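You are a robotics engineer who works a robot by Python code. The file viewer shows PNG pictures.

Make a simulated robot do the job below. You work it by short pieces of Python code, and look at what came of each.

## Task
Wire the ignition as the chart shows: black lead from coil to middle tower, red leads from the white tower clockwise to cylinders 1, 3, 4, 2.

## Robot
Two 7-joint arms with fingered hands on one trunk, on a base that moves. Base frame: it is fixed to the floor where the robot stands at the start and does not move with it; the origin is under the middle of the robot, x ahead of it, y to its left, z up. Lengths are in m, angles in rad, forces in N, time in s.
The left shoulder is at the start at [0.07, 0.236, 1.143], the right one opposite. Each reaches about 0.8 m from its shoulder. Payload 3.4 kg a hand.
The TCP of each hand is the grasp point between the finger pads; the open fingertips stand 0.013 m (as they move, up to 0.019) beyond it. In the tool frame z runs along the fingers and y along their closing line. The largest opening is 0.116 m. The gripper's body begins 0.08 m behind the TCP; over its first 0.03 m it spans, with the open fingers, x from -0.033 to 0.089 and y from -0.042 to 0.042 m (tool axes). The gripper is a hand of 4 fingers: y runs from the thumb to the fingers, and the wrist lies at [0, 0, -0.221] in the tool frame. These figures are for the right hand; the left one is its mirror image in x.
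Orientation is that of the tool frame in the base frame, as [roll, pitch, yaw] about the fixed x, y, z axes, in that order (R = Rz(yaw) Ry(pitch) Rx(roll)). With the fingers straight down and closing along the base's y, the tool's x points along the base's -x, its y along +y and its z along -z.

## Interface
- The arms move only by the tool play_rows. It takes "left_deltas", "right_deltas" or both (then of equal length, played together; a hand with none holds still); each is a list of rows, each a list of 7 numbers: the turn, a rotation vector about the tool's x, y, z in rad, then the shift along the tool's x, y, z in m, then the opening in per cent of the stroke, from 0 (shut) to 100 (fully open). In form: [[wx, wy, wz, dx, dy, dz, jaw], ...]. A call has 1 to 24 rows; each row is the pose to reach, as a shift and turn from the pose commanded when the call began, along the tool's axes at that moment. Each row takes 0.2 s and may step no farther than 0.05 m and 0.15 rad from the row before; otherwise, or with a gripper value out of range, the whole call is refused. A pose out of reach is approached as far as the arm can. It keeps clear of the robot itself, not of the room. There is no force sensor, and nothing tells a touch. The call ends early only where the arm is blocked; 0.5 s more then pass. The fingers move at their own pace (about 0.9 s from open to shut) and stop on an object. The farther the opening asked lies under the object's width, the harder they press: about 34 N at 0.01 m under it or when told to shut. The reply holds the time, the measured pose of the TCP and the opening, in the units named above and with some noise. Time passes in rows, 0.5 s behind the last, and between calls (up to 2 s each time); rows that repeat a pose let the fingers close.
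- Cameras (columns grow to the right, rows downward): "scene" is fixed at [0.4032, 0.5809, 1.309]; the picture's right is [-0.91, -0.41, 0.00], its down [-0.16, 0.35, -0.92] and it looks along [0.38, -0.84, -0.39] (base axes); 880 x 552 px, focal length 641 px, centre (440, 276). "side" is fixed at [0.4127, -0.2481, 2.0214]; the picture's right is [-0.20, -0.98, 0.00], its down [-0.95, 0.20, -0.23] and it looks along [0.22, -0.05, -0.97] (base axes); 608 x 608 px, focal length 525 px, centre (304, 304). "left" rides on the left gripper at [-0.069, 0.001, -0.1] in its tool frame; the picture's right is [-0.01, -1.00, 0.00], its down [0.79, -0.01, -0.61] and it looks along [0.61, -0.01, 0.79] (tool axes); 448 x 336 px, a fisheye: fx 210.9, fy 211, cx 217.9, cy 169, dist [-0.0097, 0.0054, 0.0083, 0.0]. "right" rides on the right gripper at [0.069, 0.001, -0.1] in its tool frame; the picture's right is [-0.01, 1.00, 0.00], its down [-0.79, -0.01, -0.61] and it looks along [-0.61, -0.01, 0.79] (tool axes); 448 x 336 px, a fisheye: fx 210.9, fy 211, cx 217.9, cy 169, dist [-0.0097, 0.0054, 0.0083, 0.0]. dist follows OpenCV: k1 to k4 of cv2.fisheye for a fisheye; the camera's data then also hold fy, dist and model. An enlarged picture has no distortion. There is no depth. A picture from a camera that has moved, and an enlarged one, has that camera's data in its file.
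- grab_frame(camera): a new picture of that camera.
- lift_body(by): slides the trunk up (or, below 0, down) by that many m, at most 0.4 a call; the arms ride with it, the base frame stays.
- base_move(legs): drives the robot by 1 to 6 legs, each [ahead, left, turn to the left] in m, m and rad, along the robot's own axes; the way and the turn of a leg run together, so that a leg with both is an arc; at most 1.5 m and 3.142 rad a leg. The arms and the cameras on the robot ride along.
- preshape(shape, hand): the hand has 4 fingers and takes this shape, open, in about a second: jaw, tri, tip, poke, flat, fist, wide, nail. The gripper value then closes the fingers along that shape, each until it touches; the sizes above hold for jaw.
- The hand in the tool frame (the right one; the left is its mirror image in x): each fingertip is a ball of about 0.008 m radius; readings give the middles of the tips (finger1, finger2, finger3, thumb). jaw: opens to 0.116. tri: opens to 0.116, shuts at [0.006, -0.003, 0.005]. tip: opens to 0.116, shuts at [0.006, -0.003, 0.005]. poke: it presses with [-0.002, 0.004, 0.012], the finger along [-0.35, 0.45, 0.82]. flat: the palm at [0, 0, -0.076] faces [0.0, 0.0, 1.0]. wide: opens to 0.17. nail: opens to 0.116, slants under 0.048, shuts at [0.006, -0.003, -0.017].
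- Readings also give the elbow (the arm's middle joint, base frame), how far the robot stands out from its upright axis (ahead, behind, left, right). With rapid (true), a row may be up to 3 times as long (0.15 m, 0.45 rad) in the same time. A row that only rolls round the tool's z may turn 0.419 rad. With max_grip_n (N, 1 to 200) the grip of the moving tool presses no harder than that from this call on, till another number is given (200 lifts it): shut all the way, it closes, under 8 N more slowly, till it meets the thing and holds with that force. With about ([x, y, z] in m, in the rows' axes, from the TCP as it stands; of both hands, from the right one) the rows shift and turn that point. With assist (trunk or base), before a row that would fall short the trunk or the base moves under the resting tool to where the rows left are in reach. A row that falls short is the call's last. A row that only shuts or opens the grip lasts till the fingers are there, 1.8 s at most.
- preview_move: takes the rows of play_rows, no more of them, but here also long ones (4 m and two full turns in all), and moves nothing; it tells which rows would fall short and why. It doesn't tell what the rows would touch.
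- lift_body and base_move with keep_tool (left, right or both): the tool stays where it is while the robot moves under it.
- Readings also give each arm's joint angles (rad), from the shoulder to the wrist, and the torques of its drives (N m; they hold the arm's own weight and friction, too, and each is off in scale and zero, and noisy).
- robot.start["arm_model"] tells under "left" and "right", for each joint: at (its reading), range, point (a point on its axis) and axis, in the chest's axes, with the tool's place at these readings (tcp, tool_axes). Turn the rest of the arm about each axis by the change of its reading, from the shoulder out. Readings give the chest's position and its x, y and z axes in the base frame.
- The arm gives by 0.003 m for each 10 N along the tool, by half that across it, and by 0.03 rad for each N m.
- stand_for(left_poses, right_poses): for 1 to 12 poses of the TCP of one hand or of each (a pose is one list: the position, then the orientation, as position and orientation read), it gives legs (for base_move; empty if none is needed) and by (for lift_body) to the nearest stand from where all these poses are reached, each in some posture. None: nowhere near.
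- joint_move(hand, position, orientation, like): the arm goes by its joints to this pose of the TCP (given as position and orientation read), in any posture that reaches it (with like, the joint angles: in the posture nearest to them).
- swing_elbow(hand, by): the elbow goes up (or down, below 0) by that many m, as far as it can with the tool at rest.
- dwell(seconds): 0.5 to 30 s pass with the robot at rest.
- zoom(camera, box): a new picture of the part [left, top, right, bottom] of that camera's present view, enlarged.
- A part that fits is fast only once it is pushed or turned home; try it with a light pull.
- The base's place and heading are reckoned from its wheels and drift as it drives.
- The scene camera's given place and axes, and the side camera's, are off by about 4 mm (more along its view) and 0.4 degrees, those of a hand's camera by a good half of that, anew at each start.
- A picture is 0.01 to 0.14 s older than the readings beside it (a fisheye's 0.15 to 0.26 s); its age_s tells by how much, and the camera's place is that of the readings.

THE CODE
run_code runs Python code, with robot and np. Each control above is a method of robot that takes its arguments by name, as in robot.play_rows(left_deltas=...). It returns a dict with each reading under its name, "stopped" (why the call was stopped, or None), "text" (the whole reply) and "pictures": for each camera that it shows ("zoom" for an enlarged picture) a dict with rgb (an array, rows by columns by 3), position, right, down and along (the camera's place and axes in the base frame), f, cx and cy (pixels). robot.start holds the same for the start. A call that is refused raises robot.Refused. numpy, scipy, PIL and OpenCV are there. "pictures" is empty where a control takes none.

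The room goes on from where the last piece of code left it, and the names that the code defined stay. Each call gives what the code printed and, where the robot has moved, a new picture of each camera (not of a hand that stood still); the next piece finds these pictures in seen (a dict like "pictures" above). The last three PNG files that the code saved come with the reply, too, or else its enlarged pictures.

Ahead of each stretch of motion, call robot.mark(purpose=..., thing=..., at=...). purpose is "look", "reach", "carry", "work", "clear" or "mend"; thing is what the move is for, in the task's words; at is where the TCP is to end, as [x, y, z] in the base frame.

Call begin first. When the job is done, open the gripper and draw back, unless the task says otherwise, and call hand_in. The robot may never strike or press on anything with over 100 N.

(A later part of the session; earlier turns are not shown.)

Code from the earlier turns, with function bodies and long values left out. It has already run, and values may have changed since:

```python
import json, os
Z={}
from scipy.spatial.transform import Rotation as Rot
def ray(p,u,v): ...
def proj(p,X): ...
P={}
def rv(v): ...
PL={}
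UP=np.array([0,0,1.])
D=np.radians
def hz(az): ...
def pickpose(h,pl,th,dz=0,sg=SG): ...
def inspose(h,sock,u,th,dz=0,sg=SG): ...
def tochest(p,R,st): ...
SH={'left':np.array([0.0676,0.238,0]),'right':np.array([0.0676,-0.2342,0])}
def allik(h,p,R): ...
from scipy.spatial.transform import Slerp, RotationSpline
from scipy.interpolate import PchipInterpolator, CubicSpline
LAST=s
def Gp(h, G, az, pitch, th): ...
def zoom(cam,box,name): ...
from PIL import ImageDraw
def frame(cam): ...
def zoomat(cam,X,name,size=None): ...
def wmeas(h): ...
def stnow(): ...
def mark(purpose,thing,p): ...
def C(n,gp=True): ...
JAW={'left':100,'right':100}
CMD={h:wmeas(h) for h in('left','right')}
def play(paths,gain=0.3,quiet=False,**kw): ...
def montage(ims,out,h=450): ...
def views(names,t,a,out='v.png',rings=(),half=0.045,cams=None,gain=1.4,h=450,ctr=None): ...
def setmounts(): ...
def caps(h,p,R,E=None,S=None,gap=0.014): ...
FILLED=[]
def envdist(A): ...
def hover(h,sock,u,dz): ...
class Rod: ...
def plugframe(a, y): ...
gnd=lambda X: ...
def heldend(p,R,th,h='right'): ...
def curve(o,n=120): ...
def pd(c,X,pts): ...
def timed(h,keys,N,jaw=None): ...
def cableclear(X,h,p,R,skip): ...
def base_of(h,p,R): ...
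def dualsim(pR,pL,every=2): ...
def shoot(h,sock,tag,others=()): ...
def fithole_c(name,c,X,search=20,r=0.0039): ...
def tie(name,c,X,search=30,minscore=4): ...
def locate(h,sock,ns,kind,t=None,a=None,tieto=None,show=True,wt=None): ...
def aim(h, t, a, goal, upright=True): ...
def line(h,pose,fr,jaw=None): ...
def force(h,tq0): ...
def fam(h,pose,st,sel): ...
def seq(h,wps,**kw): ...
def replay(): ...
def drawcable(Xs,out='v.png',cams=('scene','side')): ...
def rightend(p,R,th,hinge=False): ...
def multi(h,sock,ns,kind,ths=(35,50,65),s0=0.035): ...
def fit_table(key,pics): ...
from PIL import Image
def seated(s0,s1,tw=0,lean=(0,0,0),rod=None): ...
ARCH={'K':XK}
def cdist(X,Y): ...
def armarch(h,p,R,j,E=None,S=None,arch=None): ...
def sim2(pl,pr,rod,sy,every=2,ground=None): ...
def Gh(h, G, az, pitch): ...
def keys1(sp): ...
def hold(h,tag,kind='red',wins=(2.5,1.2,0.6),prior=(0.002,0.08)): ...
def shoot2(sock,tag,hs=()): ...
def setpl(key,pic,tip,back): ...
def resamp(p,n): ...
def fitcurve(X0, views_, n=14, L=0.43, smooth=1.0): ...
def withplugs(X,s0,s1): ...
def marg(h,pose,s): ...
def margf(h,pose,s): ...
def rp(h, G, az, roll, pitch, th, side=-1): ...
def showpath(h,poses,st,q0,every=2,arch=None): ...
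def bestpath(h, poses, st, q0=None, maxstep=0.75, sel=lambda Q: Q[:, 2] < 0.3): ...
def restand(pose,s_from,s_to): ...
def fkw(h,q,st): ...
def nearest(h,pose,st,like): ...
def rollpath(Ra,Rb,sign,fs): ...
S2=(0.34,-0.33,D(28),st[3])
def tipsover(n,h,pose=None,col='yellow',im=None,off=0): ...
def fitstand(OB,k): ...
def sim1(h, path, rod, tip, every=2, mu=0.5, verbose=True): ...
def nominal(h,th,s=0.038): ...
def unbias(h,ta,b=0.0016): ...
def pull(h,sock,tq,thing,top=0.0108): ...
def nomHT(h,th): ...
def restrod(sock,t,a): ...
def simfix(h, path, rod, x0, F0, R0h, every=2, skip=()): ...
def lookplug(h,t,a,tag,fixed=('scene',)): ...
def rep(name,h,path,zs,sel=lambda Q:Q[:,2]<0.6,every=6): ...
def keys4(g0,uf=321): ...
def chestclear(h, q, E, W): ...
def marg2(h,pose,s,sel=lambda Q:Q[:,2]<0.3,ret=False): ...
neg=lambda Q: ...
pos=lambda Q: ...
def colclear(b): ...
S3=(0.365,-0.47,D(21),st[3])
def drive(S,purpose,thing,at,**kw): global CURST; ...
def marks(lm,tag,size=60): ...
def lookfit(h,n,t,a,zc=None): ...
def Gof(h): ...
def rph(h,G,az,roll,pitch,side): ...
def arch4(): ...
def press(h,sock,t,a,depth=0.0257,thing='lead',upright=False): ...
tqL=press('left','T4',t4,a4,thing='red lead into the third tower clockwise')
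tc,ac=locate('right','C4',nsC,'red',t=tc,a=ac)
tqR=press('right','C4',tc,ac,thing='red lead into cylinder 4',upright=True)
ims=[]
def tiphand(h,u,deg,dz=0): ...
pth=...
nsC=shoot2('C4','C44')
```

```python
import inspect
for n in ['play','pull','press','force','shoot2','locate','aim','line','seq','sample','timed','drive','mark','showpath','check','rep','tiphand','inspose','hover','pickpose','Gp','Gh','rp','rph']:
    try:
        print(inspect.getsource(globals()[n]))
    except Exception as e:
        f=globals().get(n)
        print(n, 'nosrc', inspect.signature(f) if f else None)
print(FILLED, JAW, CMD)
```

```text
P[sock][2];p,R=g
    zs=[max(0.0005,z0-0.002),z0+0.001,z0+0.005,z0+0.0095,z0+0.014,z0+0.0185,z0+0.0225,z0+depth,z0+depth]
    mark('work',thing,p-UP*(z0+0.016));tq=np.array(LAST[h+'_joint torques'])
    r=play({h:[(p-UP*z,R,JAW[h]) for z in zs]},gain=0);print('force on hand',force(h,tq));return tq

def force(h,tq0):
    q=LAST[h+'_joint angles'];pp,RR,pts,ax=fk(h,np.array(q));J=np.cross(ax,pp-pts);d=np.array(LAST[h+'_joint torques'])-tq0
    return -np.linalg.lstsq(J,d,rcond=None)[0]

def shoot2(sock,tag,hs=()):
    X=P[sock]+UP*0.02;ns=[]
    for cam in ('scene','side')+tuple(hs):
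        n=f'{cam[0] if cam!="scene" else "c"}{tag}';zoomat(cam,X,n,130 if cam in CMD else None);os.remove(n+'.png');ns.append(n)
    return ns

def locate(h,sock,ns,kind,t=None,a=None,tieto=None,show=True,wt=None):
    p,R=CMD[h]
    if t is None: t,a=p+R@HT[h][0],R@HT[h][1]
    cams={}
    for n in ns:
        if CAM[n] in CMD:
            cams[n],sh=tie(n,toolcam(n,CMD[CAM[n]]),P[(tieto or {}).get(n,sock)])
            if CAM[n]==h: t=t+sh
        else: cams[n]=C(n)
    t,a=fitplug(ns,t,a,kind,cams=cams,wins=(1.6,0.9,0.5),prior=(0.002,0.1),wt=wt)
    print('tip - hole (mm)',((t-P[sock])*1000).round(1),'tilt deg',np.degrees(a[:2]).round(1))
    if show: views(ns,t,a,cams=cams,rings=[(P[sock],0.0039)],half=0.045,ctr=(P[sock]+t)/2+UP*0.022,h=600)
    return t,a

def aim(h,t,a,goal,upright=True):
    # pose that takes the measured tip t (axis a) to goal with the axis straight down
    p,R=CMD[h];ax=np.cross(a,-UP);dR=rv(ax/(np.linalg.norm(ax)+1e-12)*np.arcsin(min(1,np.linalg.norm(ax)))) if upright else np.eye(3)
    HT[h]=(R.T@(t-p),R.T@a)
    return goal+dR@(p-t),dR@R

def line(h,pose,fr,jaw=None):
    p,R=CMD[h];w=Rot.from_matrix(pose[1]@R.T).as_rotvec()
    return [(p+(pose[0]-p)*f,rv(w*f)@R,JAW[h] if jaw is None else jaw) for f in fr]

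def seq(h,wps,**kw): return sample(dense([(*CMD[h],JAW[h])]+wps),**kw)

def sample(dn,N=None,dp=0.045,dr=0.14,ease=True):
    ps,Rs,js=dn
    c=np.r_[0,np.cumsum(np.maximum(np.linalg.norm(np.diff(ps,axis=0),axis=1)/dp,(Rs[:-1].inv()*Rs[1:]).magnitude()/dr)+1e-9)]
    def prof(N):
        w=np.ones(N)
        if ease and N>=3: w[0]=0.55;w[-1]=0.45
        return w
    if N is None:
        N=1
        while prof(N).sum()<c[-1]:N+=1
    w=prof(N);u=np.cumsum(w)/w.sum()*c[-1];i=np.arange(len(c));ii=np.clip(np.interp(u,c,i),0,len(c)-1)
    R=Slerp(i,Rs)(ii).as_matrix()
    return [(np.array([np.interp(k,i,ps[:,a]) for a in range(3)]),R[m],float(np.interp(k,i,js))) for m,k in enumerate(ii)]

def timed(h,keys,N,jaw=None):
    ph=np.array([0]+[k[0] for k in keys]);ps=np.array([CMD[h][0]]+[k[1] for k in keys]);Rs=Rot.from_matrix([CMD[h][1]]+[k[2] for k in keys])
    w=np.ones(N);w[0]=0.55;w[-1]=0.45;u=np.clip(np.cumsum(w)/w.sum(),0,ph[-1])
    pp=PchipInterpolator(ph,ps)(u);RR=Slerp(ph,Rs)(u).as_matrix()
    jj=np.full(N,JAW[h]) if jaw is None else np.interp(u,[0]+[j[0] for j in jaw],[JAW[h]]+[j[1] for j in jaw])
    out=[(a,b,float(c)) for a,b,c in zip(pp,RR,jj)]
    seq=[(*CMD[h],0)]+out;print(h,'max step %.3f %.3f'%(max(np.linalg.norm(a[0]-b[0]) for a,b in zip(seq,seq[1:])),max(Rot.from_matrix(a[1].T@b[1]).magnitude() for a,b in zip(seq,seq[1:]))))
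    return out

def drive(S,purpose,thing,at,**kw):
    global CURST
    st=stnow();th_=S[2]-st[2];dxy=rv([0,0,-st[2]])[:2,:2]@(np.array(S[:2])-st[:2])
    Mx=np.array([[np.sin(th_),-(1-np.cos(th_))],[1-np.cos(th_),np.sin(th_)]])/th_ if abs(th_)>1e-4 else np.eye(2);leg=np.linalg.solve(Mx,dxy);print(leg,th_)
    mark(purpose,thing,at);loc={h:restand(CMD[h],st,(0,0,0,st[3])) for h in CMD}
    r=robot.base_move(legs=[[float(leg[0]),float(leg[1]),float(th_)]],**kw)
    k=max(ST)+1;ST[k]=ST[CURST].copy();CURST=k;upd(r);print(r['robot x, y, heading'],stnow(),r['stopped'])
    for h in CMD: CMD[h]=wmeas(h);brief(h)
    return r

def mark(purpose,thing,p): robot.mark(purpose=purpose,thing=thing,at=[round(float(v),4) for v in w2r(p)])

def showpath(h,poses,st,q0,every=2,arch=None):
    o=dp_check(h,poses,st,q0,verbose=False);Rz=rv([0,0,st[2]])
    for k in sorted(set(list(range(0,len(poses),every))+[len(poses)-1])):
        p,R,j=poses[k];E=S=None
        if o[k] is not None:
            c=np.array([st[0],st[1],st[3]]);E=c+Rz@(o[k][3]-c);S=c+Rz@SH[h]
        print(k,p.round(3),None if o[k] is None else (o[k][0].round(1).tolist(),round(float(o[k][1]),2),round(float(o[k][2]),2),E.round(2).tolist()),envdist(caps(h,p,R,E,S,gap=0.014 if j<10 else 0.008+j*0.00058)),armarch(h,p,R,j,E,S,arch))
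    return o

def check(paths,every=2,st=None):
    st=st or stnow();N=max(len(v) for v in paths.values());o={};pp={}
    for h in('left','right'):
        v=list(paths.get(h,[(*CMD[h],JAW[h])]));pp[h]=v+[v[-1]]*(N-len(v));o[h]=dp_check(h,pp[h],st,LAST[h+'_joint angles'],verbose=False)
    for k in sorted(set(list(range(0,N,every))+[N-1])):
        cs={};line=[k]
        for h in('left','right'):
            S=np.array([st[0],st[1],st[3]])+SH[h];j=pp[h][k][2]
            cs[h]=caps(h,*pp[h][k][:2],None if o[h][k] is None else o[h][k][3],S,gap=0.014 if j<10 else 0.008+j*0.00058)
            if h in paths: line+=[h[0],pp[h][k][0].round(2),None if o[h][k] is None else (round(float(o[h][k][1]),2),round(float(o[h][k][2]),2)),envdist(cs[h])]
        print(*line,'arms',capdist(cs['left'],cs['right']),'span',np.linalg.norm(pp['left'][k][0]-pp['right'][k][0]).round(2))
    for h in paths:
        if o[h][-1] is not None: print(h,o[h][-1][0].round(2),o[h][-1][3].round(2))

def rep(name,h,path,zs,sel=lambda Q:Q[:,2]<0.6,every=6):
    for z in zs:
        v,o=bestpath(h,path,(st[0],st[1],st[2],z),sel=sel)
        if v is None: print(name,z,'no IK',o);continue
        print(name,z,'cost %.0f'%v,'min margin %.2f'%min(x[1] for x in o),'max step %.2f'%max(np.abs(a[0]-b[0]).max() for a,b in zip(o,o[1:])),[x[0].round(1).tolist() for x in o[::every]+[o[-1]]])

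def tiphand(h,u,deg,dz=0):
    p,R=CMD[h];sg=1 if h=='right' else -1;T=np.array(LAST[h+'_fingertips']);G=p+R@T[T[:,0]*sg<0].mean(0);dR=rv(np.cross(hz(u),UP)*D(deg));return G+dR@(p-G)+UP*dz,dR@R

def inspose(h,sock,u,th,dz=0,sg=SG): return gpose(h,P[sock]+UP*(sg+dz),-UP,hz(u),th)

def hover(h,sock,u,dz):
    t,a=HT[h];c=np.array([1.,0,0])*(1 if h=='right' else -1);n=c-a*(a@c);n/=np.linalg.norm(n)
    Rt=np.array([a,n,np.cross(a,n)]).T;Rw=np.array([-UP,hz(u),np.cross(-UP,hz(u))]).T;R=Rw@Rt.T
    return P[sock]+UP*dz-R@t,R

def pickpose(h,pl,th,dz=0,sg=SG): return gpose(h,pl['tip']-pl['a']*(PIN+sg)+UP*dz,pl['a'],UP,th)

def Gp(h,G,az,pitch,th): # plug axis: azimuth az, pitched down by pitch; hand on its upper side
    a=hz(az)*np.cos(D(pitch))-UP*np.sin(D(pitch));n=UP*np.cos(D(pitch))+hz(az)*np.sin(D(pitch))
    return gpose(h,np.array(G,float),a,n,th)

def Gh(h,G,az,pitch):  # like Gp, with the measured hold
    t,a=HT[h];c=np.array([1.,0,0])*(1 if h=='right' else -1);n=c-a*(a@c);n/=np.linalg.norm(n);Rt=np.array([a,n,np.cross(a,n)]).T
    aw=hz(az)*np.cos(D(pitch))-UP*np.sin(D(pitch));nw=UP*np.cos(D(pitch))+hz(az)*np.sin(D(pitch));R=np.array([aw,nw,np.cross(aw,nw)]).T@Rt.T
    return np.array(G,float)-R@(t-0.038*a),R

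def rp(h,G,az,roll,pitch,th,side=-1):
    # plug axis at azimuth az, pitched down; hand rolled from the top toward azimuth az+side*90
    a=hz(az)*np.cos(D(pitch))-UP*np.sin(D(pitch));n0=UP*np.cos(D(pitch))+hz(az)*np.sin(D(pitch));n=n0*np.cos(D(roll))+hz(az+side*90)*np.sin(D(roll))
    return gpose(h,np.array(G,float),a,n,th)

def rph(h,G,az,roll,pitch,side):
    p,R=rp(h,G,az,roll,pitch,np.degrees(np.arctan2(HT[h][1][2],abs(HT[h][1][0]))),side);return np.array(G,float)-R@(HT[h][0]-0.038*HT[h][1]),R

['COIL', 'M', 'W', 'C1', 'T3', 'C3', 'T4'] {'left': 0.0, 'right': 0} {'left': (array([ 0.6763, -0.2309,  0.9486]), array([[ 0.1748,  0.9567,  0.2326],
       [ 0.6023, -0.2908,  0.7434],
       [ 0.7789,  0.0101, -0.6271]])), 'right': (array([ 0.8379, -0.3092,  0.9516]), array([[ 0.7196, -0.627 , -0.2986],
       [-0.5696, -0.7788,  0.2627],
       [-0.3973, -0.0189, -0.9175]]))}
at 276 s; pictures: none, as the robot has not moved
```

```python
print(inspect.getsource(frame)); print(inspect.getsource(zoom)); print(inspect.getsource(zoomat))
frame('scene','s_now'); frame('side','d_now')
```

```text
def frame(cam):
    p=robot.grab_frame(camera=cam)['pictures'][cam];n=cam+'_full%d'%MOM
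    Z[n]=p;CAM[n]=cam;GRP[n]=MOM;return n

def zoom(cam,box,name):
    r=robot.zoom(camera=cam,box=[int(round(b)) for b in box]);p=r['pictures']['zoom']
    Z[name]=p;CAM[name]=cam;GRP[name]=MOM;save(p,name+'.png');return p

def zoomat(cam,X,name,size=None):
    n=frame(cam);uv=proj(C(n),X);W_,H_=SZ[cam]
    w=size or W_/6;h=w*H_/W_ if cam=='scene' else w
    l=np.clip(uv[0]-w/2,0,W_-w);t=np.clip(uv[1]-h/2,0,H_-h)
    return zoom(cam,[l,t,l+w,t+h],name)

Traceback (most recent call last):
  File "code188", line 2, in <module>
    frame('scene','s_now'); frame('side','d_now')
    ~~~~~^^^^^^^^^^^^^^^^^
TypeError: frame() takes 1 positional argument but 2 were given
at 276 s; pictures: none, as the robot has not moved
```

```python
zoom('scene',[100,60,700,436],'s_now'); zoom('side',[60,0,560,500],'d_now')
```

```text
at 276 s; pictures: s_now.png, d_now.png
```

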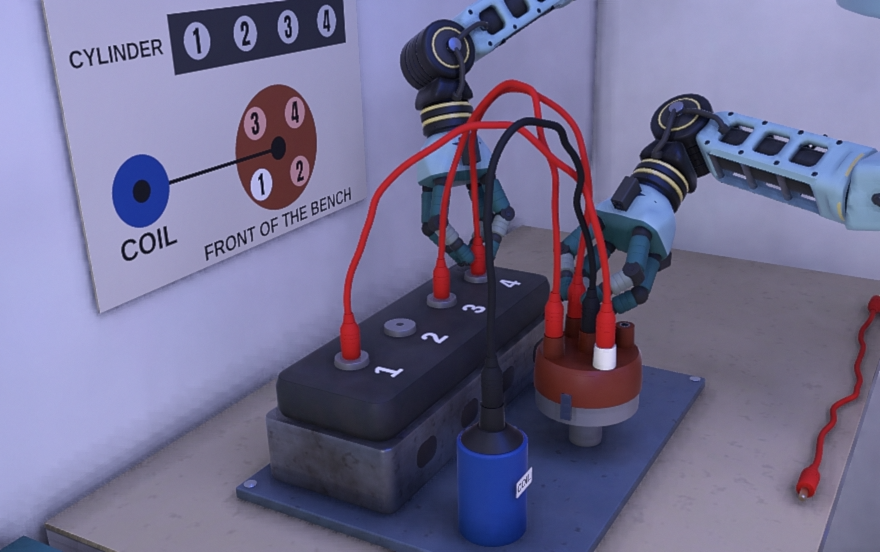

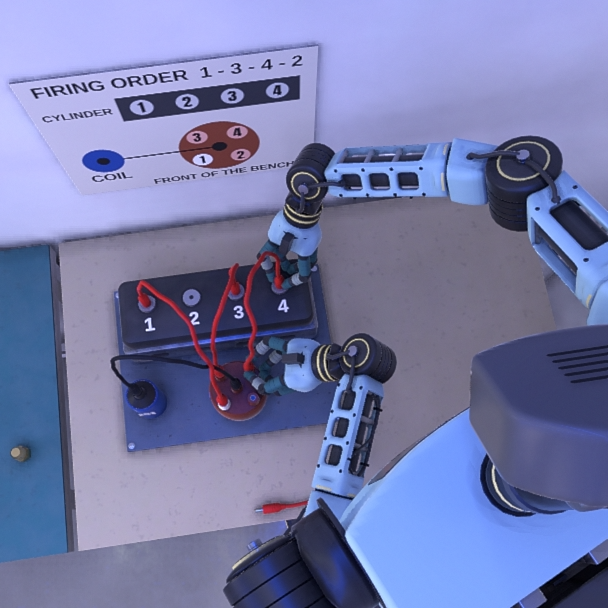

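```python
for h,tq in(('left',tqL),('right',tqR)):
    print(h,(CMD[h][0]-wmeas(h)[0]).round(4),force(h,tq).round(1),LAST[h+'_fingertips'])
if 'C4' not in FILLED: FILLED.append('C4')
```

```text
left [ 0.0009  0.0007 -0.008 ] [ 2.3  2.5 26.8] [[-0.0193, 0.0039, 0.0034], [0.019, 0.0118, 0.004], [0.0183, -0.0129, 0.0036], [-0.0191, -0.0048, 0.0021]]
right [ 0.0018  0.0009 -0.0092] [-1.3 -0.8 22.8] [[0.0183, 0.0052, 0.0025], [-0.0197, 0.0116, 0.0031], [-0.0193, -0.0131, 0.0043], [0.0198, -0.0044, 0.0022]]
at 276 s; pictures: none, as the robot has not moved
```

```python
mark('work','red lead to cylinder 4 (light pull)',CMD['right'][0]+UP*0.0113)
r=play({'left':[(CMD['left'][0]+UP*z,CMD['left'][1],0) for z in(0.005,0.009,0.0105)],'right':[(CMD['right'][0]+UP*z,CMD['right'][1],0) for z in(0.005,0.0095,0.0113)]},gain=0,quiet=True)
print(force('left',tqL).round(1),force('right',tqR).round(1))
ns=shoot2('T4','T4p');locate('left','T4',ns,'red',t=P['T4']-UP*0.016,a=-UP)
os.rename('v.png','vT.png') if os.path.exists('v.png') else None
ns=shoot2('C4','C4p');locate('right','C4',ns,'red',t=P['C4']-UP*0.016,a=-UP)
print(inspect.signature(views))
```

```text
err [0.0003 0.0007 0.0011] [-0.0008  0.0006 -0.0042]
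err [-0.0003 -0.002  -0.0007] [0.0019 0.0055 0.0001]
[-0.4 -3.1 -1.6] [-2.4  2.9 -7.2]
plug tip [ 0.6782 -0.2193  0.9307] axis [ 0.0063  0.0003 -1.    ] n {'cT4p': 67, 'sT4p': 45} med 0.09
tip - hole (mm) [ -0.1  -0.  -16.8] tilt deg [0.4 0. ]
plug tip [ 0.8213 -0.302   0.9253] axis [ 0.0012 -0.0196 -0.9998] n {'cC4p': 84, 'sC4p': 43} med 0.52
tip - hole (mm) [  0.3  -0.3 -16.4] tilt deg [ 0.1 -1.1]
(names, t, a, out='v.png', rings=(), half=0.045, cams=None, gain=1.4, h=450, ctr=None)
at 277 s; pictures: scene, side, vT.png, v.png
```

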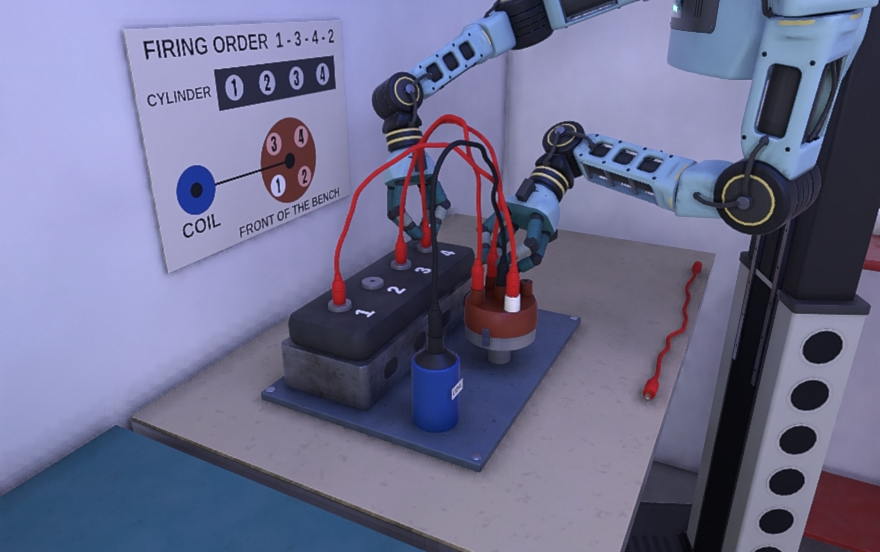

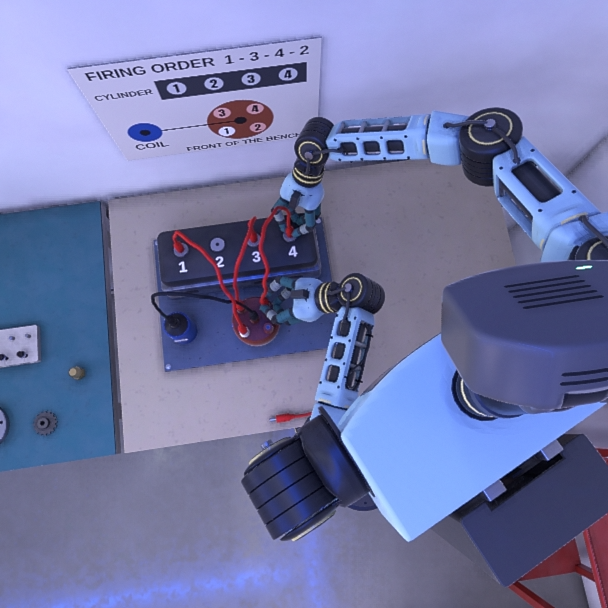

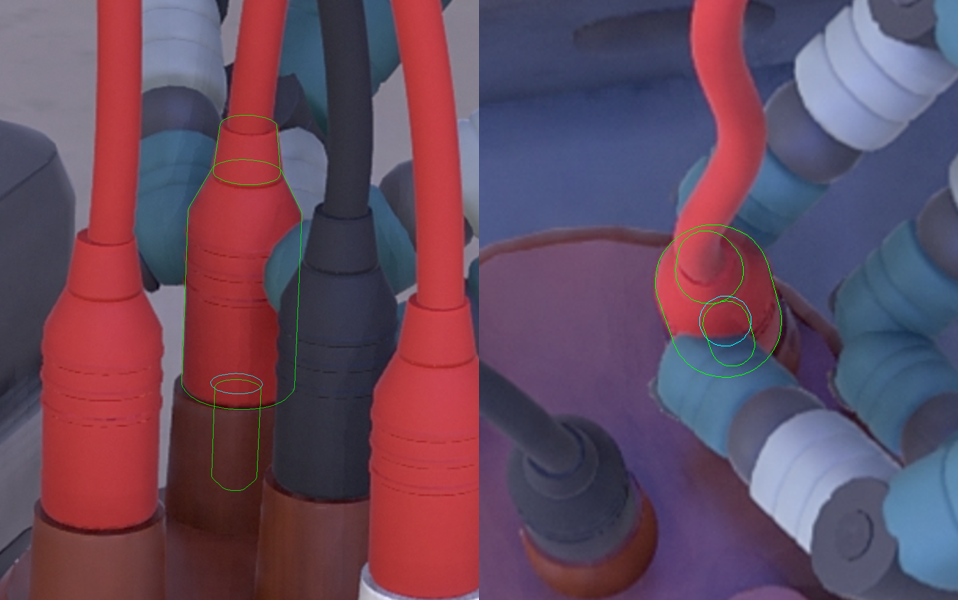

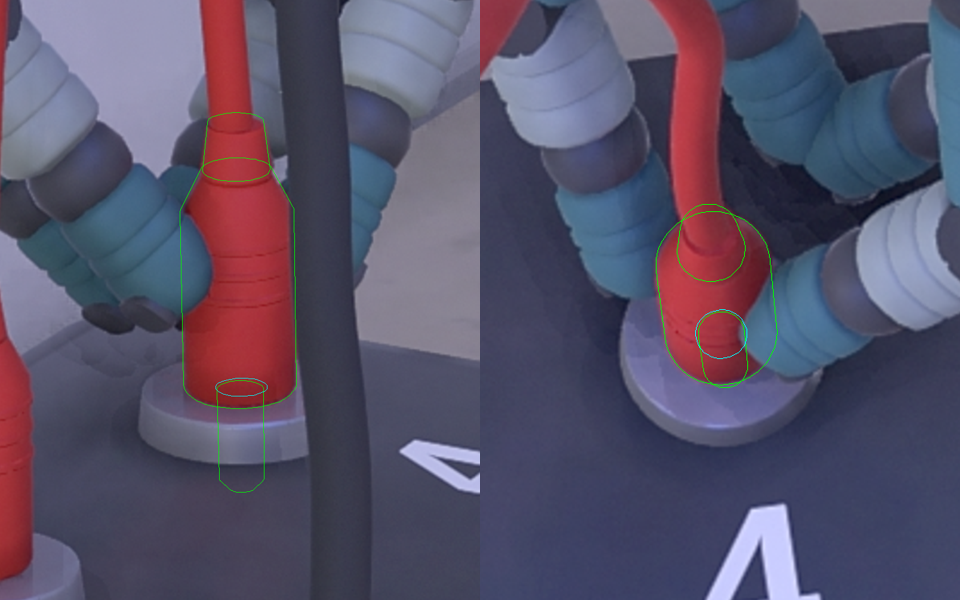

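```python
import linecache
zoom('scene',[340,90,580,290],'cA4');zoom('side',[190,190,330,330],'sA4')
o,r_=seated('T4','C4');X4=curve(o);print(X4[X4[:,2].argmax()])
ims=[]
for n in('cA4','sA4'):
    im=Image.fromarray(Z[n]['rgb']).copy();d=ImageDraw.Draw(im);print(im.size)
    d.line([tuple(q) for q in proj(C(n),X4)],fill='lime')
    for k,X in ARCH.items(): d.line([tuple(q) for q in proj(C(n),X)],fill='yellow')
    im.save(n+'.png')
```

```text
[ 0.753  -0.2624  1.1547]
(880, 552)
(608, 608)
at 277 s; pictures: cA4.png, sA4.png
```

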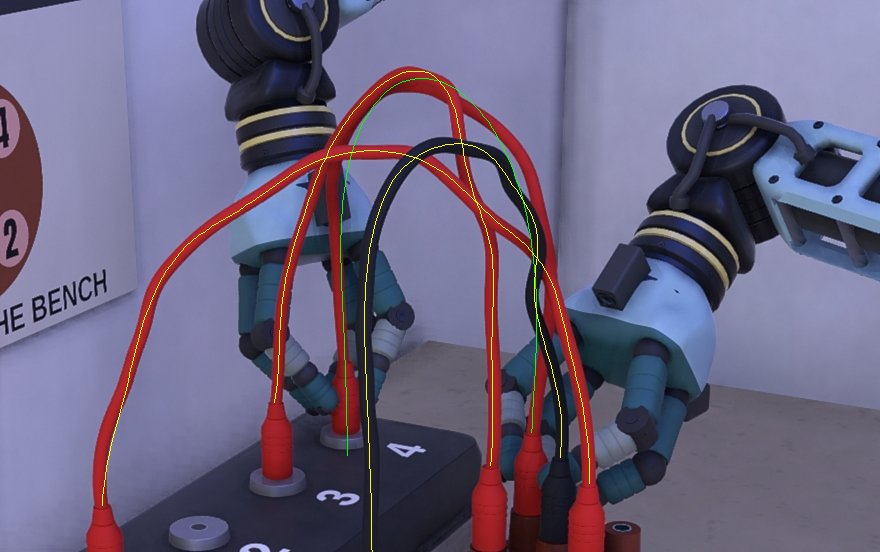

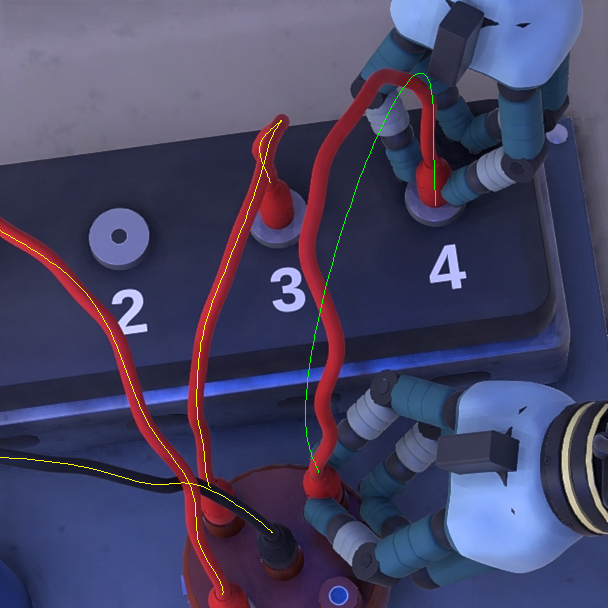

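```python
vc=[(532,430),(537,380),(546,310),(550,250),(545,200),(528,155),(500,122),(460,100),(420,84),(385,92),(355,120),(336,165),(333,230),(339,300),(343,360)]
vs=[(319,470),(327,440),(323,405),(336,350),(322,300),(308,250),(316,190),(332,140),(362,100),(385,77),(410,78),(428,100),(430,150)]
Xf=fitcurve(X4[:-1] if False else resamp(X4,120),[('cA4',vc),('sA4',vs)])
print(X4[0],X4[-1],ARCH['3'][0],ARCH['3'][-1])
ARCH['4']=Xf
ims=[]
for n in('cA4','sA4'):
    im=Image.fromarray(Z[n]['rgb']).copy();d=ImageDraw.Draw(im)
    d.line([tuple(q) for q in proj(C(n),Xf)],fill='lime');ims.append(im)
montage(ims,'v.png',552)
for k,X in ARCH.items(): print(k,X[::12].round(3).tolist())
```

```text
rms 0.85 len 0.49 apex [ 0.749 -0.243  1.155]
[ 0.6783 -0.2192  0.99  ] [ 0.8204 -0.3013  0.9255] [ 0.6811 -0.1685  0.99  ] [ 0.8262 -0.2222  0.984 ]
K [[0.679, -0.024, 0.99], [0.679, -0.023, 1.033], [0.681, -0.024, 1.076], [0.684, -0.031, 1.119], [0.679, -0.05, 1.155], [0.669, -0.091, 1.161], [0.662, -0.128, 1.141], [0.657, -0.155, 1.108], [0.662, -0.172, 1.069], [0.656, -0.187, 1.029]]
1 [[0.63, -0.166, 0.99], [0.637, -0.165, 1.033], [0.649, -0.167, 1.074], [0.673, -0.161, 1.108], [0.705, -0.154, 1.135], [0.743, -0.137, 1.142], [0.773, -0.111, 1.125], [0.804, -0.094, 1.101], [0.819, -0.078, 1.064], [0.828, -0.068, 1.023]]
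3 [[0.681, -0.169, 0.99], [0.683, -0.172, 1.033], [0.685, -0.175, 1.076], [0.697, -0.182, 1.117], [0.714, -0.195, 1.154], [0.746, -0.218, 1.166], [0.781, -0.229, 1.142], [0.804, -0.235, 1.107], [0.816, -0.226, 1.066], [0.822, -0.221, 1.024]]
4 [[0.678, -0.219, 0.99], [0.676, -0.226, 1.039], [0.676, -0.228, 1.088], [0.696, -0.239, 1.131], [0.738, -0.239, 1.154], [0.781, -0.259, 1.145], [0.812, -0.28, 1.113], [0.826, -0.297, 1.069], [0.825, -0.302, 1.02], [0.822, -0.301, 0.971]]
at 277 s; pictures: v.png
```

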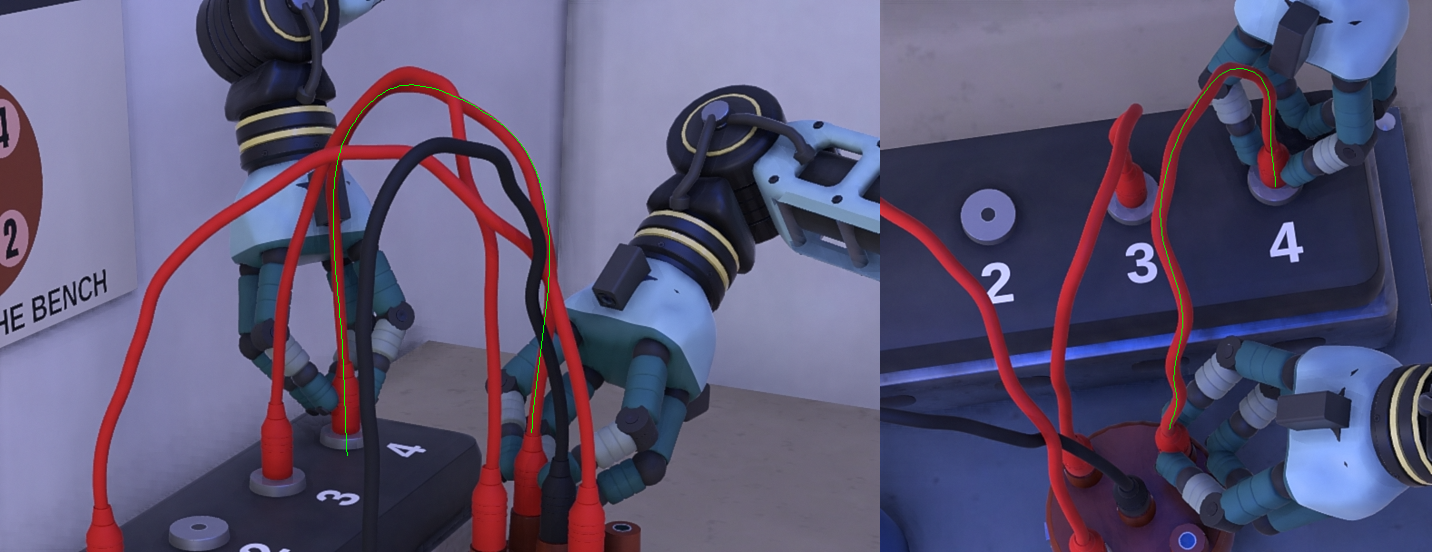

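```python
ARCH['4']=Xf[:np.where(Xf[:,2]>0.984)[0][-1]+1]
print(robot.start['arm_model']['left'].keys() if isinstance(robot.start['arm_model']['left'],dict) else type(robot.start['arm_model']['left']))
am=robot.start['arm_model']
for h in am: print(h,[j['range'] for j in am[h]['joints']] if 'joints' in am[h] else am[h])
print(stnow(),S2,S3,SH)
# corner of the room
cs=C(frame('scene'));cd=C(frame('side'))
o1,d1=cs['position'],ray(cs,507,100) if True else None
print(o1,d1)
```

```text
dict_keys(['at', 'range', 'point', 'axis', 'slides', 'tcp', 'tool_axes'])
left {'at': [1.87675, -0.09006, -1.33797, 0.91787, -1.44321, 1.91236, -0.50492], 'range': [[-1.15192, 2.96706], [-0.40143, 2.56563], [-2.56563, 2.56563], [0.03491, 2.51327], [-2.86234, 2.86234], [-2.00713, 2.00713], [-3.00197, 3.00197]], 'point': [[0.0676, 0.1711, 0.0], [0.0676, 0.238, -0.0002], [0.1454, 0.2306, 0.0246], [0.3227, 0.1857, 0.0881], [0.3912, 0.1206, 0.1244], [0.485, -0.0494, 0.1943], [0.4852, -0.0496, 0.1393]], 'axis': [[0.0, -1.0, 0.0017], [-0.3033, 0.0016, 0.9529], [-0.949, 0.0894, -0.3022], [0.2753, -0.2314, -0.9331], [-0.4547, 0.8238, -0.3385], [0.8752, 0.4838, 0.0018], [-0.0034, 0.0023, 1.0]], 'slides': [False, False, False, False, False, False, False], 'tcp': [0.4858, -0.05, -0.0271], 'tool_axes': [[-1.0, -0.0001, -0.0034], [-0.0001, 1.0, -0.0023], [0.0034, -0.0023, -1.0]]}
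right {'at': [0.48817, 2.11516, 0.11292, 1.98043, -0.8306, 1.89962, 1.99927], 'range': [[-1.15192, 2.96706], [-0.40143, 2.56563], [-2.56563, 2.56563], [0.03491, 2.51327], [-2.86234, 2.86234], [-2.00713, 2.00713], [-3.00197, 3.00197]], 'point': [[0.0676, -0.1673, 0.0005], [0.0676, -0.2342, 0.0006], [0.0476, -0.3043, 0.0382], [0.0247, -0.4663, 0.1418], [0.1113, -0.4497, 0.1917], [0.2886, -0.3683, 0.2587], [0.2888, -0.3684, 0.2037]], 'axis': [[0.0, -1.0, 0.0017], [-0.8822, -0.0008, -0.4709], [-0.2439, -0.8547, 0.4583], [-0.4997, 0.5157, 0.696], [0.8595, 0.3947, 0.3246], [-0.4162, 0.9092, -0.0035], [0.0032, -0.0024, -1.0]], 'slides': [False, False, False, False, False, False, False], 'tcp': [0.2893, -0.3688, 0.0373], 'tool_axes': [[-1.0, -0.0009, -0.0032], [-0.0009, 1.0, -0.0024], [0.0032, -0.0024, -1.0]]}
(np.float64(0.36395879587704605), np.float64(-0.46392161324034936), np.float64(0.35868674465471545), np.float64(1.3739)) (0.34, -0.33, np.float64(0.4886921905584123), np.float64(1.3755999999999997)) (0.365, -0.47, np.float64(0.3665191429188092), np.float64(1.3747999999999998)) {'left': array([0.0676, 0.238 , 0.    ]), 'right': array([ 0.0676, -0.2342,  0.    ])}
[0.405  0.579  1.3061] (array([0.405 , 0.579 , 1.3061]), array([ 0.3085, -0.9414, -0.1364]))
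at 277 s; pictures: none, as the robot has not moved
```

```python
o1,d1=ray(cs,507,100);s=(1.043+0.062*o1[1]-o1[0])/(d1[0]-0.062*d1[1]);print('corner',o1+s*d1)
thL,thR=43,67
def nomHT2(h,th,s=0.038):
    sg=1 if h=='right' else -1;a=np.array([sg*np.cos(D(th)),0,np.sin(D(th))]);return np.array([-0.019*sg,0,0.005])+s*a,a
GL0=PL['Cl']['tip']-0.038*PL['Cl']['a'];GR0=PL['Cr']['tip']-0.038*PL['Cr']['a'];print(GL0,GR0,np.linalg.norm(GL0-GR0))
def keys2(uL=213,uR=333):
    # phase, left G, az, pitch ; right: chord azimuth, span, z, az, pitch
    K=[(0.08,[0.450,-0.217,0.852],91,12,  271,0.458,0.853,271,13),
       (0.17,[0.462,-0.219,0.872],99,26,  279,0.441,0.878,278,27),
       (0.27,[0.480,-0.221,0.895],111,42, 291,0.410,0.905,288,42),
       (0.39,[0.505,-0.222,0.935],128,57, 307,0.365,0.955,301,56),
       (0.52,[0.540,-0.222,0.990],150,70, 325,0.325,1.030,313,68),
       (0.64,[0.575,-0.220,1.045],172,76, 342,0.300,1.090,322,74),
       (0.76,[0.595,-0.219,1.060],191,80, 358,0.287,1.100,329,76),
       (0.88,[0.612,-0.218,1.045],205,85, 373,0.260,1.065,332,82)]
    L=[(k[0],np.array(k[1]),k[2],k[3]) for k in K]+[(1,P['T2']+UP*0.066,uL,90)]
    R_=[(k[0],np.r_[(np.array(k[1])+hz(k[4])*k[5])[:2],k[6]],k[7],k[8]) for k in K]+[(1,P['C2']+UP*0.068,uR,90)]
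    return L,R_
def timed0(start,keys,N,j=0):
    ph=np.array([0]+[k[0] for k in keys]);ps=np.array([start[0]]+[k[1] for k in keys]);Rs=Rot.from_matrix([start[1]]+[k[2] for k in keys])
    w=np.ones(N);w[0]=0.55;w[-1]=0.45;u=np.clip(np.cumsum(w)/w.sum(),0,ph[-1])
    out=[(a,b,j) for a,b in zip(PchipInterpolator(ph,ps)(u),Slerp(ph,Rs)(u).as_matrix())];sq=[(*start,0)]+out
    print('max step %.3f %.3f'%(max(np.linalg.norm(a[0]-b[0]) for a,b in zip(sq,sq[1:])),max(Rot.from_matrix(a[1].T@b[1]).magnitude() for a,b in zip(sq,sq[1:]))));return out
KL,KR=keys2()
for k in KR: print(k)
pkL=pickpose('left',PL['Cl'],thL);pkR=pickpose('right',PL['Cr'],thR)
N=30
pl2=timed0(pkL,[(k[0],*Gp('left',*k[1:],thL)) for k in KL],N);pr2=timed0(pkR,[(k[0],*Gp('right',*k[1:],thR)) for k in KR],N)
endL=inspose('left','T2',213,thL,dz=-0.003);endR=inspose('right','C2',333,thR,dz=-0.003)
neg_=lambda Q:(Q[:,5]<0)&(Q[:,2]<0.6);pos_=lambda Q:(Q[:,5]>0)&(Q[:,2]<0.6)
for st in [(0.34,-0.33,D(28),1.37),(0.35,-0.35,D(26),1.37)]:
    print(st,colclear((st[0],st[1],np.degrees(st[2]))))
    rep('L','left',[(*pkL,0)]+pl2+[(*endL,0)],[1.33,1.374,1.42],sel=neg_)
    rep('R','right',[(*pkR,0)]+pr2+[(*endR,0)],[1.33,1.374,1.42],sel=pos_)
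```

```text
corner [ 0.9717 -1.1501  1.0555]
[ 0.4426 -0.2146  0.8265] [ 0.4168 -0.6792  0.8265] 0.46525153652940937
(0.08, array([ 0.458 , -0.6749,  0.853 ]), 271, 13)
(0.17, array([ 0.531 , -0.6546,  0.878 ]), 278, 27)
(0.27, array([ 0.6269, -0.6038,  0.905 ]), 288, 42)
(0.39, array([ 0.7247, -0.5135,  0.955 ]), 301, 56)
(0.52, array([ 0.8062, -0.4084,  1.03  ]), 313, 68)
(0.64, array([ 0.8603, -0.3127,  1.09  ]), 322, 74)
(0.76, array([ 0.8818, -0.229 ,  1.1   ]), 329, 76)
(0.88, array([ 0.8653, -0.1595,  1.065 ]), 332, 82)
(1, array([ 0.8299, -0.1422,  1.0097]), 333, 90)
max step 0.021 0.120
max step 0.042 0.108
(0.34, -0.33, np.float64(0.4886921905584123), 1.37) 0.06307967773750439
L 1.33 no IK [14, 15, 16, 17, 18, 19, 20, 21]
L 1.374 cost 205 min margin 0.01 max step 0.16 [[-0.5, -0.1, -1.0, 1.4, -1.1, -1.7, -2.5], [-0.6, 0.0, -0.8, 2.0, -0.6, -1.7, -2.7], [-0.6, 0.2, -0.6, 2.3, -0.1, -1.5, -2.4], [-0.6, 0.2, -0.9, 2.5, -0.3, -1.4, -1.6], [-0.5, 0.1, -1.1, 2.3, -0.9, -1.4, -0.9], [-0.2, 0.1, -1.2, 2.0, -1.0, -1.5, -0.4], [-0.2, 0.1, -1.2, 1.8, -1.0, -1.4, -0.3]]
L 1.42 cost 103 min margin 0.13 max step 0.16 [[-0.3, -0.1, -1.2, 1.2, -0.8, -1.7, -2.3], [-0.5, 0.1, -0.9, 1.8, -0.5, -1.6, -2.5], [-0.5, 0.3, -0.7, 2.2, 0.0, -1.4, -2.2], [-0.5, 0.4, -0.9, 2.4, -0.2, -1.3, -1.4], [-0.4, 0.2, -1.1, 2.2, -0.8, -1.4, -0.8], [-0.1, 0.1, -1.3, 1.8, -0.9, -1.5, -0.2], [-0.1, 0.1, -1.3, 1.7, -0.9, -1.4, -0.1]]
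R 1.33 no IK [6, 8, 9, 10]
R 1.374 cost 10157 min margin 0.01 max step 1.99 [[0.3, 0.6, -2.2, 1.6, -2.3, 1.7, 2.4], [0.8, 1.2, -2.4, 2.3, -2.8, 1.5, 2.0], [-0.6, 1.6, -0.1, 2.3, -2.3, 1.2, 0.9], [1.1, 1.1, -1.3, 1.8, -1.7, 1.5, 0.3], [1.6, 0.5, -1.8, 1.2, -1.3, 1.3, 0.1], [1.4, 0.3, -1.8, 0.9, -1.1, 1.3, -0.1], [1.3, 0.2, -1.8, 0.7, -1.2, 1.2, -0.2]]
R 1.42 cost 114 min margin 0.06 max step 0.39 [[0.2, 0.5, -2.1, 1.3, -2.3, 1.6, 2.2], [0.7, 1.0, -2.4, 2.1, -2.8, 1.4, 2.1], [1.4, 1.4, -2.3, 2.2, -2.4, 1.0, 1.0], [1.6, 1.0, -2.0, 1.8, -1.5, 1.2, 0.3], [1.5, 0.5, -1.8, 1.1, -1.3, 1.3, 0.0], [1.3, 0.2, -1.8, 0.8, -1.2, 1.2, -0.2], [1.1, 0.0, -1.8, 0.4, -1.1, 1.2, -0.4]]
(0.35, -0.35, np.float64(0.4537856055185257), 1.37) 0.05599696010998462
L 1.33 no IK [13, 14, 15, 16, 17, 18, 19, 20, 21, 22, 23]
L 1.374 no IK [16, 17, 18, 19, 20, 21]
L 1.42 cost 128 min margin 0.07 max step 0.17 [[-0.4, -0.0, -1.0, 1.3, -1.0, -1.6, -2.4], [-0.5, 0.2, -0.8, 1.9, -0.5, -1.6, -2.5], [-0.6, 0.4, -0.6, 2.2, 0.1, -1.3, -2.2], [-0.6, 0.4, -0.7, 2.4, -0.2, -1.2, -1.5], [-0.5, 0.2, -1.0, 2.3, -0.8, -1.3, -0.8], [-0.2, 0.2, -1.2, 1.9, -0.9, -1.4, -0.3], [-0.2, 0.2, -1.2, 1.8, -0.9, -1.3, -0.1]]
R 1.33 no IK [8, 9, 10]
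R 1.374 cost 122 min margin 0.06 max step 0.27 [[0.3, 0.5, -2.2, 1.6, -2.2, 1.7, 2.4], [0.8, 1.1, -2.4, 2.3, -2.8, 1.6, 2.1], [1.6, 1.4, -2.4, 2.3, -2.3, 1.2, 1.1], [1.7, 1.0, -1.9, 1.8, -1.5, 1.3, 0.4], [1.6, 0.4, -1.9, 1.1, -1.2, 1.3, 0.1], [1.4, 0.2, -1.8, 0.8, -1.1, 1.3, -0.1], [1.2, 0.1, -1.8, 0.6, -1.1, 1.2, -0.3]]
R 1.42 no IK [31]
at 277 s; pictures: none, as the robot has not moved
```

```python
for u in(310,318,324,330,336):
    e=inspose('right','C2',u,thR,dz=-0.003);h_=inspose('right','C2',u,thR,dz=0.046)
    print('R',u,envdist(caps('right',*e)),armarch('right',*e,0),armarch('right',*e,20),armarch('right',*h_,0),[fam('right',e,(s[0],s[1],D(s[2]),z),pos_) for s in[(0.34,-0.33,28)] for z in(1.374,1.42)])
for u in(195,205,215,225,235):
    e=inspose('left','T2',u,thL,dz=-0.003)
    print('L',u,envdist(caps('left',*e)),envdist(caps('left',*e,gap=0.0196)),armarch('left',*e,0),armarch('left',*e,20),[fam('left',e,(s[0],s[1],D(s[2]),z),neg_) for s in[(0.34,-0.33,28)] for z in(1.374,1.42)])
import time; t0=time.time(); allik('left',*tochest(*e,S2)); print(time.time()-t0)
```

```text
R 310 (-0.0057, 'prox', 'plugC3') (-0.0, 'prox', '3') (-0.004, 'prox', '3') (-0.001, 'prox', '3') [(0.86, [1.1, 0.5, -1.5, 1.1, -1.5, 1.1, 0.3]), (0.77, [1.1, 0.4, -1.5, 0.9, -1.5, 1.0, 0.2])]
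R 318 (-0.0024, 'prox', 'plugC3') (0.003, 'prox', '3') (-0.001, 'prox', '3') (0.005, 'prox', '3') [(0.79, [1.1, 0.4, -1.5, 1.0, -1.4, 1.2, 0.1]), (0.69, [1.1, 0.3, -1.6, 0.8, -1.3, 1.1, 0.0])]
R 324 (0.0016, 'tip', 'cover') (0.008, 'prox', '3') (0.004, 'prox', '3') (0.011, 'prox', '3') [(0.74, [1.2, 0.3, -1.6, 0.9, -1.3, 1.2, -0.0]), (0.62, [1.1, 0.2, -1.6, 0.7, -1.3, 1.1, -0.1])]
R 330 (0.0016, 'tip', 'cover') (0.014, 'prox', '3') (0.01, 'prox', '3') (0.016, 'prox', '3') [(0.68, [1.2, 0.3, -1.6, 0.8, -1.3, 1.2, -0.1]), (0.46, [1.2, 0.1, -2.0, 0.5, -0.9, 1.1, -0.4])]
R 336 (0.0016, 'tip', 'cover') (0.016, 'prox', '3') (0.014, 'prox', '3') (0.015, 'prox', '3') [(0.6, [1.2, 0.2, -1.6, 0.7, -1.3, 1.3, -0.3]), None]
L 195 (0.0052, 'tip', 'cap') (0.0047, 'tip', 'cap') (0.023, 'tip', '1') (0.022, 'tip', '1') [(0.51, [-0.5, 0.1, -0.9, 2.0, -0.9, -1.0, -0.7]), (0.67, [-0.2, 0.3, -1.2, 1.8, -0.8, -1.1, -0.4])]
L 205 (0.0061, 'tip', 'cap') (0.0065, 'tip', 'cap') (0.028, 'tip', '1') (0.026, 'tip', '1') [(0.6, [-0.2, 0.2, -1.3, 1.9, -0.9, -1.4, -0.3]), (0.63, [-0.0, 0.2, -1.4, 1.8, -0.8, -1.4, -0.1])]
L 215 (0.0069, 'tip', 'cap') (0.0082, 'tip', 'cap') (0.031, 'tip', 'K') (0.031, 'tip', '1') [(0.49, [-0.1, 0.1, -1.3, 1.8, -0.9, -1.5, -0.2]), (0.5, [-0.1, 0.1, -1.3, 1.7, -0.9, -1.5, -0.1])]
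L 225 (0.0071, 'tip', 'cap') (0.0088, 'tip', 'cap') (0.031, 'tip', 'K') (0.032, 'tip', '4') [(0.37, [-0.1, -0.0, -1.3, 1.7, -0.9, -1.6, -0.1]), (0.39, [-0.0, -0.0, -1.3, 1.5, -0.9, -1.6, 0.1])]
L 235 (0.0065, 'tip', 'cap') (0.0072, 'tip', 'cap') (0.029, 'tip', 'K') (0.028, 'tip', '4') [(0.26, [-0.1, -0.1, -1.3, 1.6, -1.0, -1.7, 0.0]), (0.28, [0.0, -0.1, -1.4, 1.4, -0.8, -1.7, 0.2])]
0.0031278133392333984
at 277 s; pictures: none, as the robot has not moved
```

```python
uL,uR=208,331
def keys2():
    # phase | left G, az, roll, pitch | chord azimuth, span | right z, az, roll, pitch
    K=[(0.07,[0.462,-0.222,0.850],90,0,10,   270,0.460, 0.852,269,0,11),
       (0.16,[0.505,-0.240,0.868],97,6,22,   276,0.447, 0.870,275,0,22),
       (0.27,[0.545,-0.262,0.888],107,15,36, 287,0.424, 0.895,284,0,36),
       (0.39,[0.565,-0.280,0.925],122,26,52, 302,0.378, 0.940,297,0,52),
       (0.52,[0.580,-0.280,0.980],143,34,67, 322,0.325, 1.015,311,0,67),
       (0.64,[0.590,-0.265,1.030],163,34,76, 343,0.295, 1.085,321,0,74),
       (0.76,[0.600,-0.245,1.050],181,25,81, 361,0.285, 1.100,328,0,76),
       (0.88,[0.614,-0.228,1.040],196,12,86, 375,0.258, 1.065,331,0,82)]
    L=[(k[0],k[1],k[2],k[3],k[4]) for k in K]+[(1,P['T2']+UP*0.066,uL,0,90)]
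    R_=[(k[0],np.r_[(np.array(k[1])+hz(k[5])*k[6])[:2],k[7]],k[8],k[9],k[10]) for k in K]+[(1,P['C2']+UP*0.068,uR,0,90)]
    return L,R_
def build(N=30):
    KL,KR=keys2()
    return timed0(pkL,[(k[0],*rp('left',*k[1:],thL,1)) for k in KL],N),timed0(pkR,[(k[0],*rp('right',*k[1:],thR,1)) for k in KR],N)
pl2,pr2=build();print([k[1].round(2).tolist() for k in keys2()[1]])
endL=inspose('left','T2',uL,thL,dz=-0.003);endR=inspose('right','C2',uR,thR,dz=-0.003)
for st in [(0.34,-0.33,D(28),1.37),(0.35,-0.33,D(24),1.37)]:
    print(st,colclear((st[0],st[1],np.degrees(st[2]))))
    rep('L','left',[(*pkL,0)]+pl2+[(*endL,0)],[1.374,1.40],sel=neg_,every=5)
    rep('R','right',[(*pkR,0)]+pr2+[(*endR,0)],[1.374,1.40],sel=pos_,every=5)
```

```text
max step 0.018 0.148
max step 0.046 0.103
[[0.46, -0.68, 0.85], [0.55, -0.68, 0.87], [0.67, -0.67, 0.9], [0.77, -0.6, 0.94], [0.84, -0.48, 1.01], [0.87, -0.35, 1.08], [0.88, -0.24, 1.1], [0.86, -0.16, 1.06], [0.83, -0.14, 1.01]]
(0.34, -0.33, np.float64(0.4886921905584123), 1.37) 0.06307967773750439
L 1.374 cost 79 min margin 0.31 max step 0.16 [[-0.5, -0.1, -1.0, 1.4, -1.1, -1.7, -2.5], [-0.5, -0.1, -0.9, 1.7, -0.8, -1.7, -2.6], [-0.4, 0.0, -1.0, 1.9, -0.5, -1.5, -2.0], [-0.4, 0.1, -1.2, 2.1, -0.7, -1.5, -1.2], [-0.4, -0.0, -1.3, 2.1, -1.0, -1.6, -0.8], [-0.4, 0.0, -1.2, 2.1, -1.0, -1.5, -0.7], [-0.2, 0.1, -1.2, 2.0, -0.9, -1.5, -0.5], [-0.2, 0.1, -1.2, 1.9, -0.9, -1.4, -0.3]]
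L 1.4 cost 72 min margin 0.32 max step 0.16 [[-0.4, -0.1, -1.1, 1.3, -1.0, -1.7, -2.4], [-0.3, -0.0, -1.0, 1.6, -0.7, -1.6, -2.4], [-0.3, 0.1, -1.1, 1.8, -0.4, -1.5, -1.9], [-0.3, 0.1, -1.2, 2.0, -0.6, -1.5, -1.1], [-0.4, 0.0, -1.2, 2.0, -0.9, -1.6, -0.7], [-0.3, 0.1, -1.2, 2.1, -0.9, -1.5, -0.5], [-0.2, 0.1, -1.2, 2.0, -0.9, -1.4, -0.4], [-0.2, 0.1, -1.2, 1.8, -0.9, -1.3, -0.3]]
R 1.374 cost 151 min margin 0.01 max step 0.73 [[0.3, 0.6, -2.2, 1.6, -2.3, 1.7, 2.4], [0.5, 1.2, -2.1, 2.1, -2.7, 1.6, 2.0], [-0.7, 1.8, -0.5, 2.2, -2.5, 0.9, 1.4], [-0.1, 1.5, -0.4, 2.0, -1.9, 1.2, 0.3], [1.4, 1.0, -1.5, 1.6, -1.6, 1.5, 0.2], [1.5, 0.5, -1.8, 1.1, -1.2, 1.3, 0.0], [1.4, 0.3, -1.8, 1.0, -1.1, 1.2, -0.1], [1.3, 0.3, -1.8, 0.8, -1.2, 1.2, -0.2]]
R 1.4 cost 109 min margin 0.09 max step 0.50 [[0.3, 0.5, -2.1, 1.4, -2.3, 1.6, 2.3], [0.7, 1.1, -2.4, 2.0, -2.6, 1.5, 2.1], [0.3, 1.6, -1.4, 2.1, -2.6, 1.0, 1.2], [-0.1, 1.4, -0.4, 2.0, -2.0, 1.3, 0.3], [1.3, 1.0, -1.5, 1.6, -1.6, 1.4, 0.2], [1.5, 0.4, -1.8, 1.1, -1.3, 1.3, 0.0], [1.3, 0.3, -1.8, 0.9, -1.2, 1.2, -0.1], [1.2, 0.2, -1.8, 0.6, -1.1, 1.2, -0.3]]
(0.35, -0.33, np.float64(0.4188790204786391), 1.37) 0.06116048314275019
L 1.374 cost 82 min margin 0.30 max step 0.16 [[-0.6, -0.1, -0.9, 1.4, -1.1, -1.7, -2.5], [-0.5, -0.0, -0.9, 1.8, -0.8, -1.7, -2.5], [-0.5, 0.0, -1.0, 2.0, -0.6, -1.5, -2.0], [-0.5, 0.1, -1.1, 2.1, -0.8, -1.4, -1.2], [-0.5, 0.0, -1.2, 2.1, -1.0, -1.6, -0.8], [-0.5, 0.0, -1.2, 2.2, -1.1, -1.5, -0.6], [-0.3, 0.2, -1.2, 2.1, -1.0, -1.5, -0.4], [-0.3, 0.2, -1.2, 1.9, -1.0, -1.4, -0.3]]
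L 1.4 cost 73 min margin 0.32 max step 0.16 [[-0.4, -0.1, -1.0, 1.3, -1.0, -1.7, -2.4], [-0.4, -0.0, -0.9, 1.7, -0.7, -1.6, -2.4], [-0.4, 0.1, -1.0, 1.9, -0.5, -1.5, -1.9], [-0.4, 0.1, -1.2, 2.0, -0.7, -1.4, -1.1], [-0.5, 0.0, -1.2, 2.1, -1.0, -1.5, -0.7], [-0.5, 0.1, -1.2, 2.1, -1.0, -1.5, -0.6], [-0.2, 0.2, -1.2, 2.0, -0.9, -1.5, -0.3], [-0.2, 0.2, -1.2, 1.8, -0.9, -1.4, -0.2]]
R 1.374 cost 136 min margin 0.03 max step 0.63 [[0.3, 0.6, -2.2, 1.6, -2.3, 1.7, 2.3], [0.7, 1.1, -2.3, 2.1, -2.7, 1.6, 2.0], [-0.6, 1.7, -0.4, 2.2, -2.5, 1.1, 1.2], [0.3, 1.4, -0.7, 2.0, -1.9, 1.3, 0.3], [1.4, 0.9, -1.6, 1.6, -1.5, 1.4, 0.2], [1.6, 0.3, -1.8, 1.1, -1.2, 1.3, 0.0], [1.4, 0.2, -1.8, 0.9, -1.1, 1.2, -0.1], [1.3, 0.1, -1.8, 0.7, -1.1, 1.2, -0.2]]
R 1.4 cost 119 min margin 0.06 max step 0.60 [[0.3, 0.5, -2.1, 1.4, -2.3, 1.7, 2.3], [0.7, 1.0, -2.4, 2.0, -2.6, 1.5, 2.1], [-0.4, 1.5, -0.6, 2.1, -2.6, 1.1, 1.1], [0.2, 1.3, -0.6, 2.0, -2.0, 1.4, 0.3], [1.4, 0.9, -1.6, 1.6, -1.6, 1.4, 0.2], [1.5, 0.3, -1.8, 1.0, -1.3, 1.3, 0.0], [1.3, 0.2, -1.7, 0.8, -1.2, 1.3, -0.2], [1.2, 0.0, -1.7, 0.5, -1.2, 1.2, -0.3]]
at 277 s; pictures: none, as the robot has not moved
```

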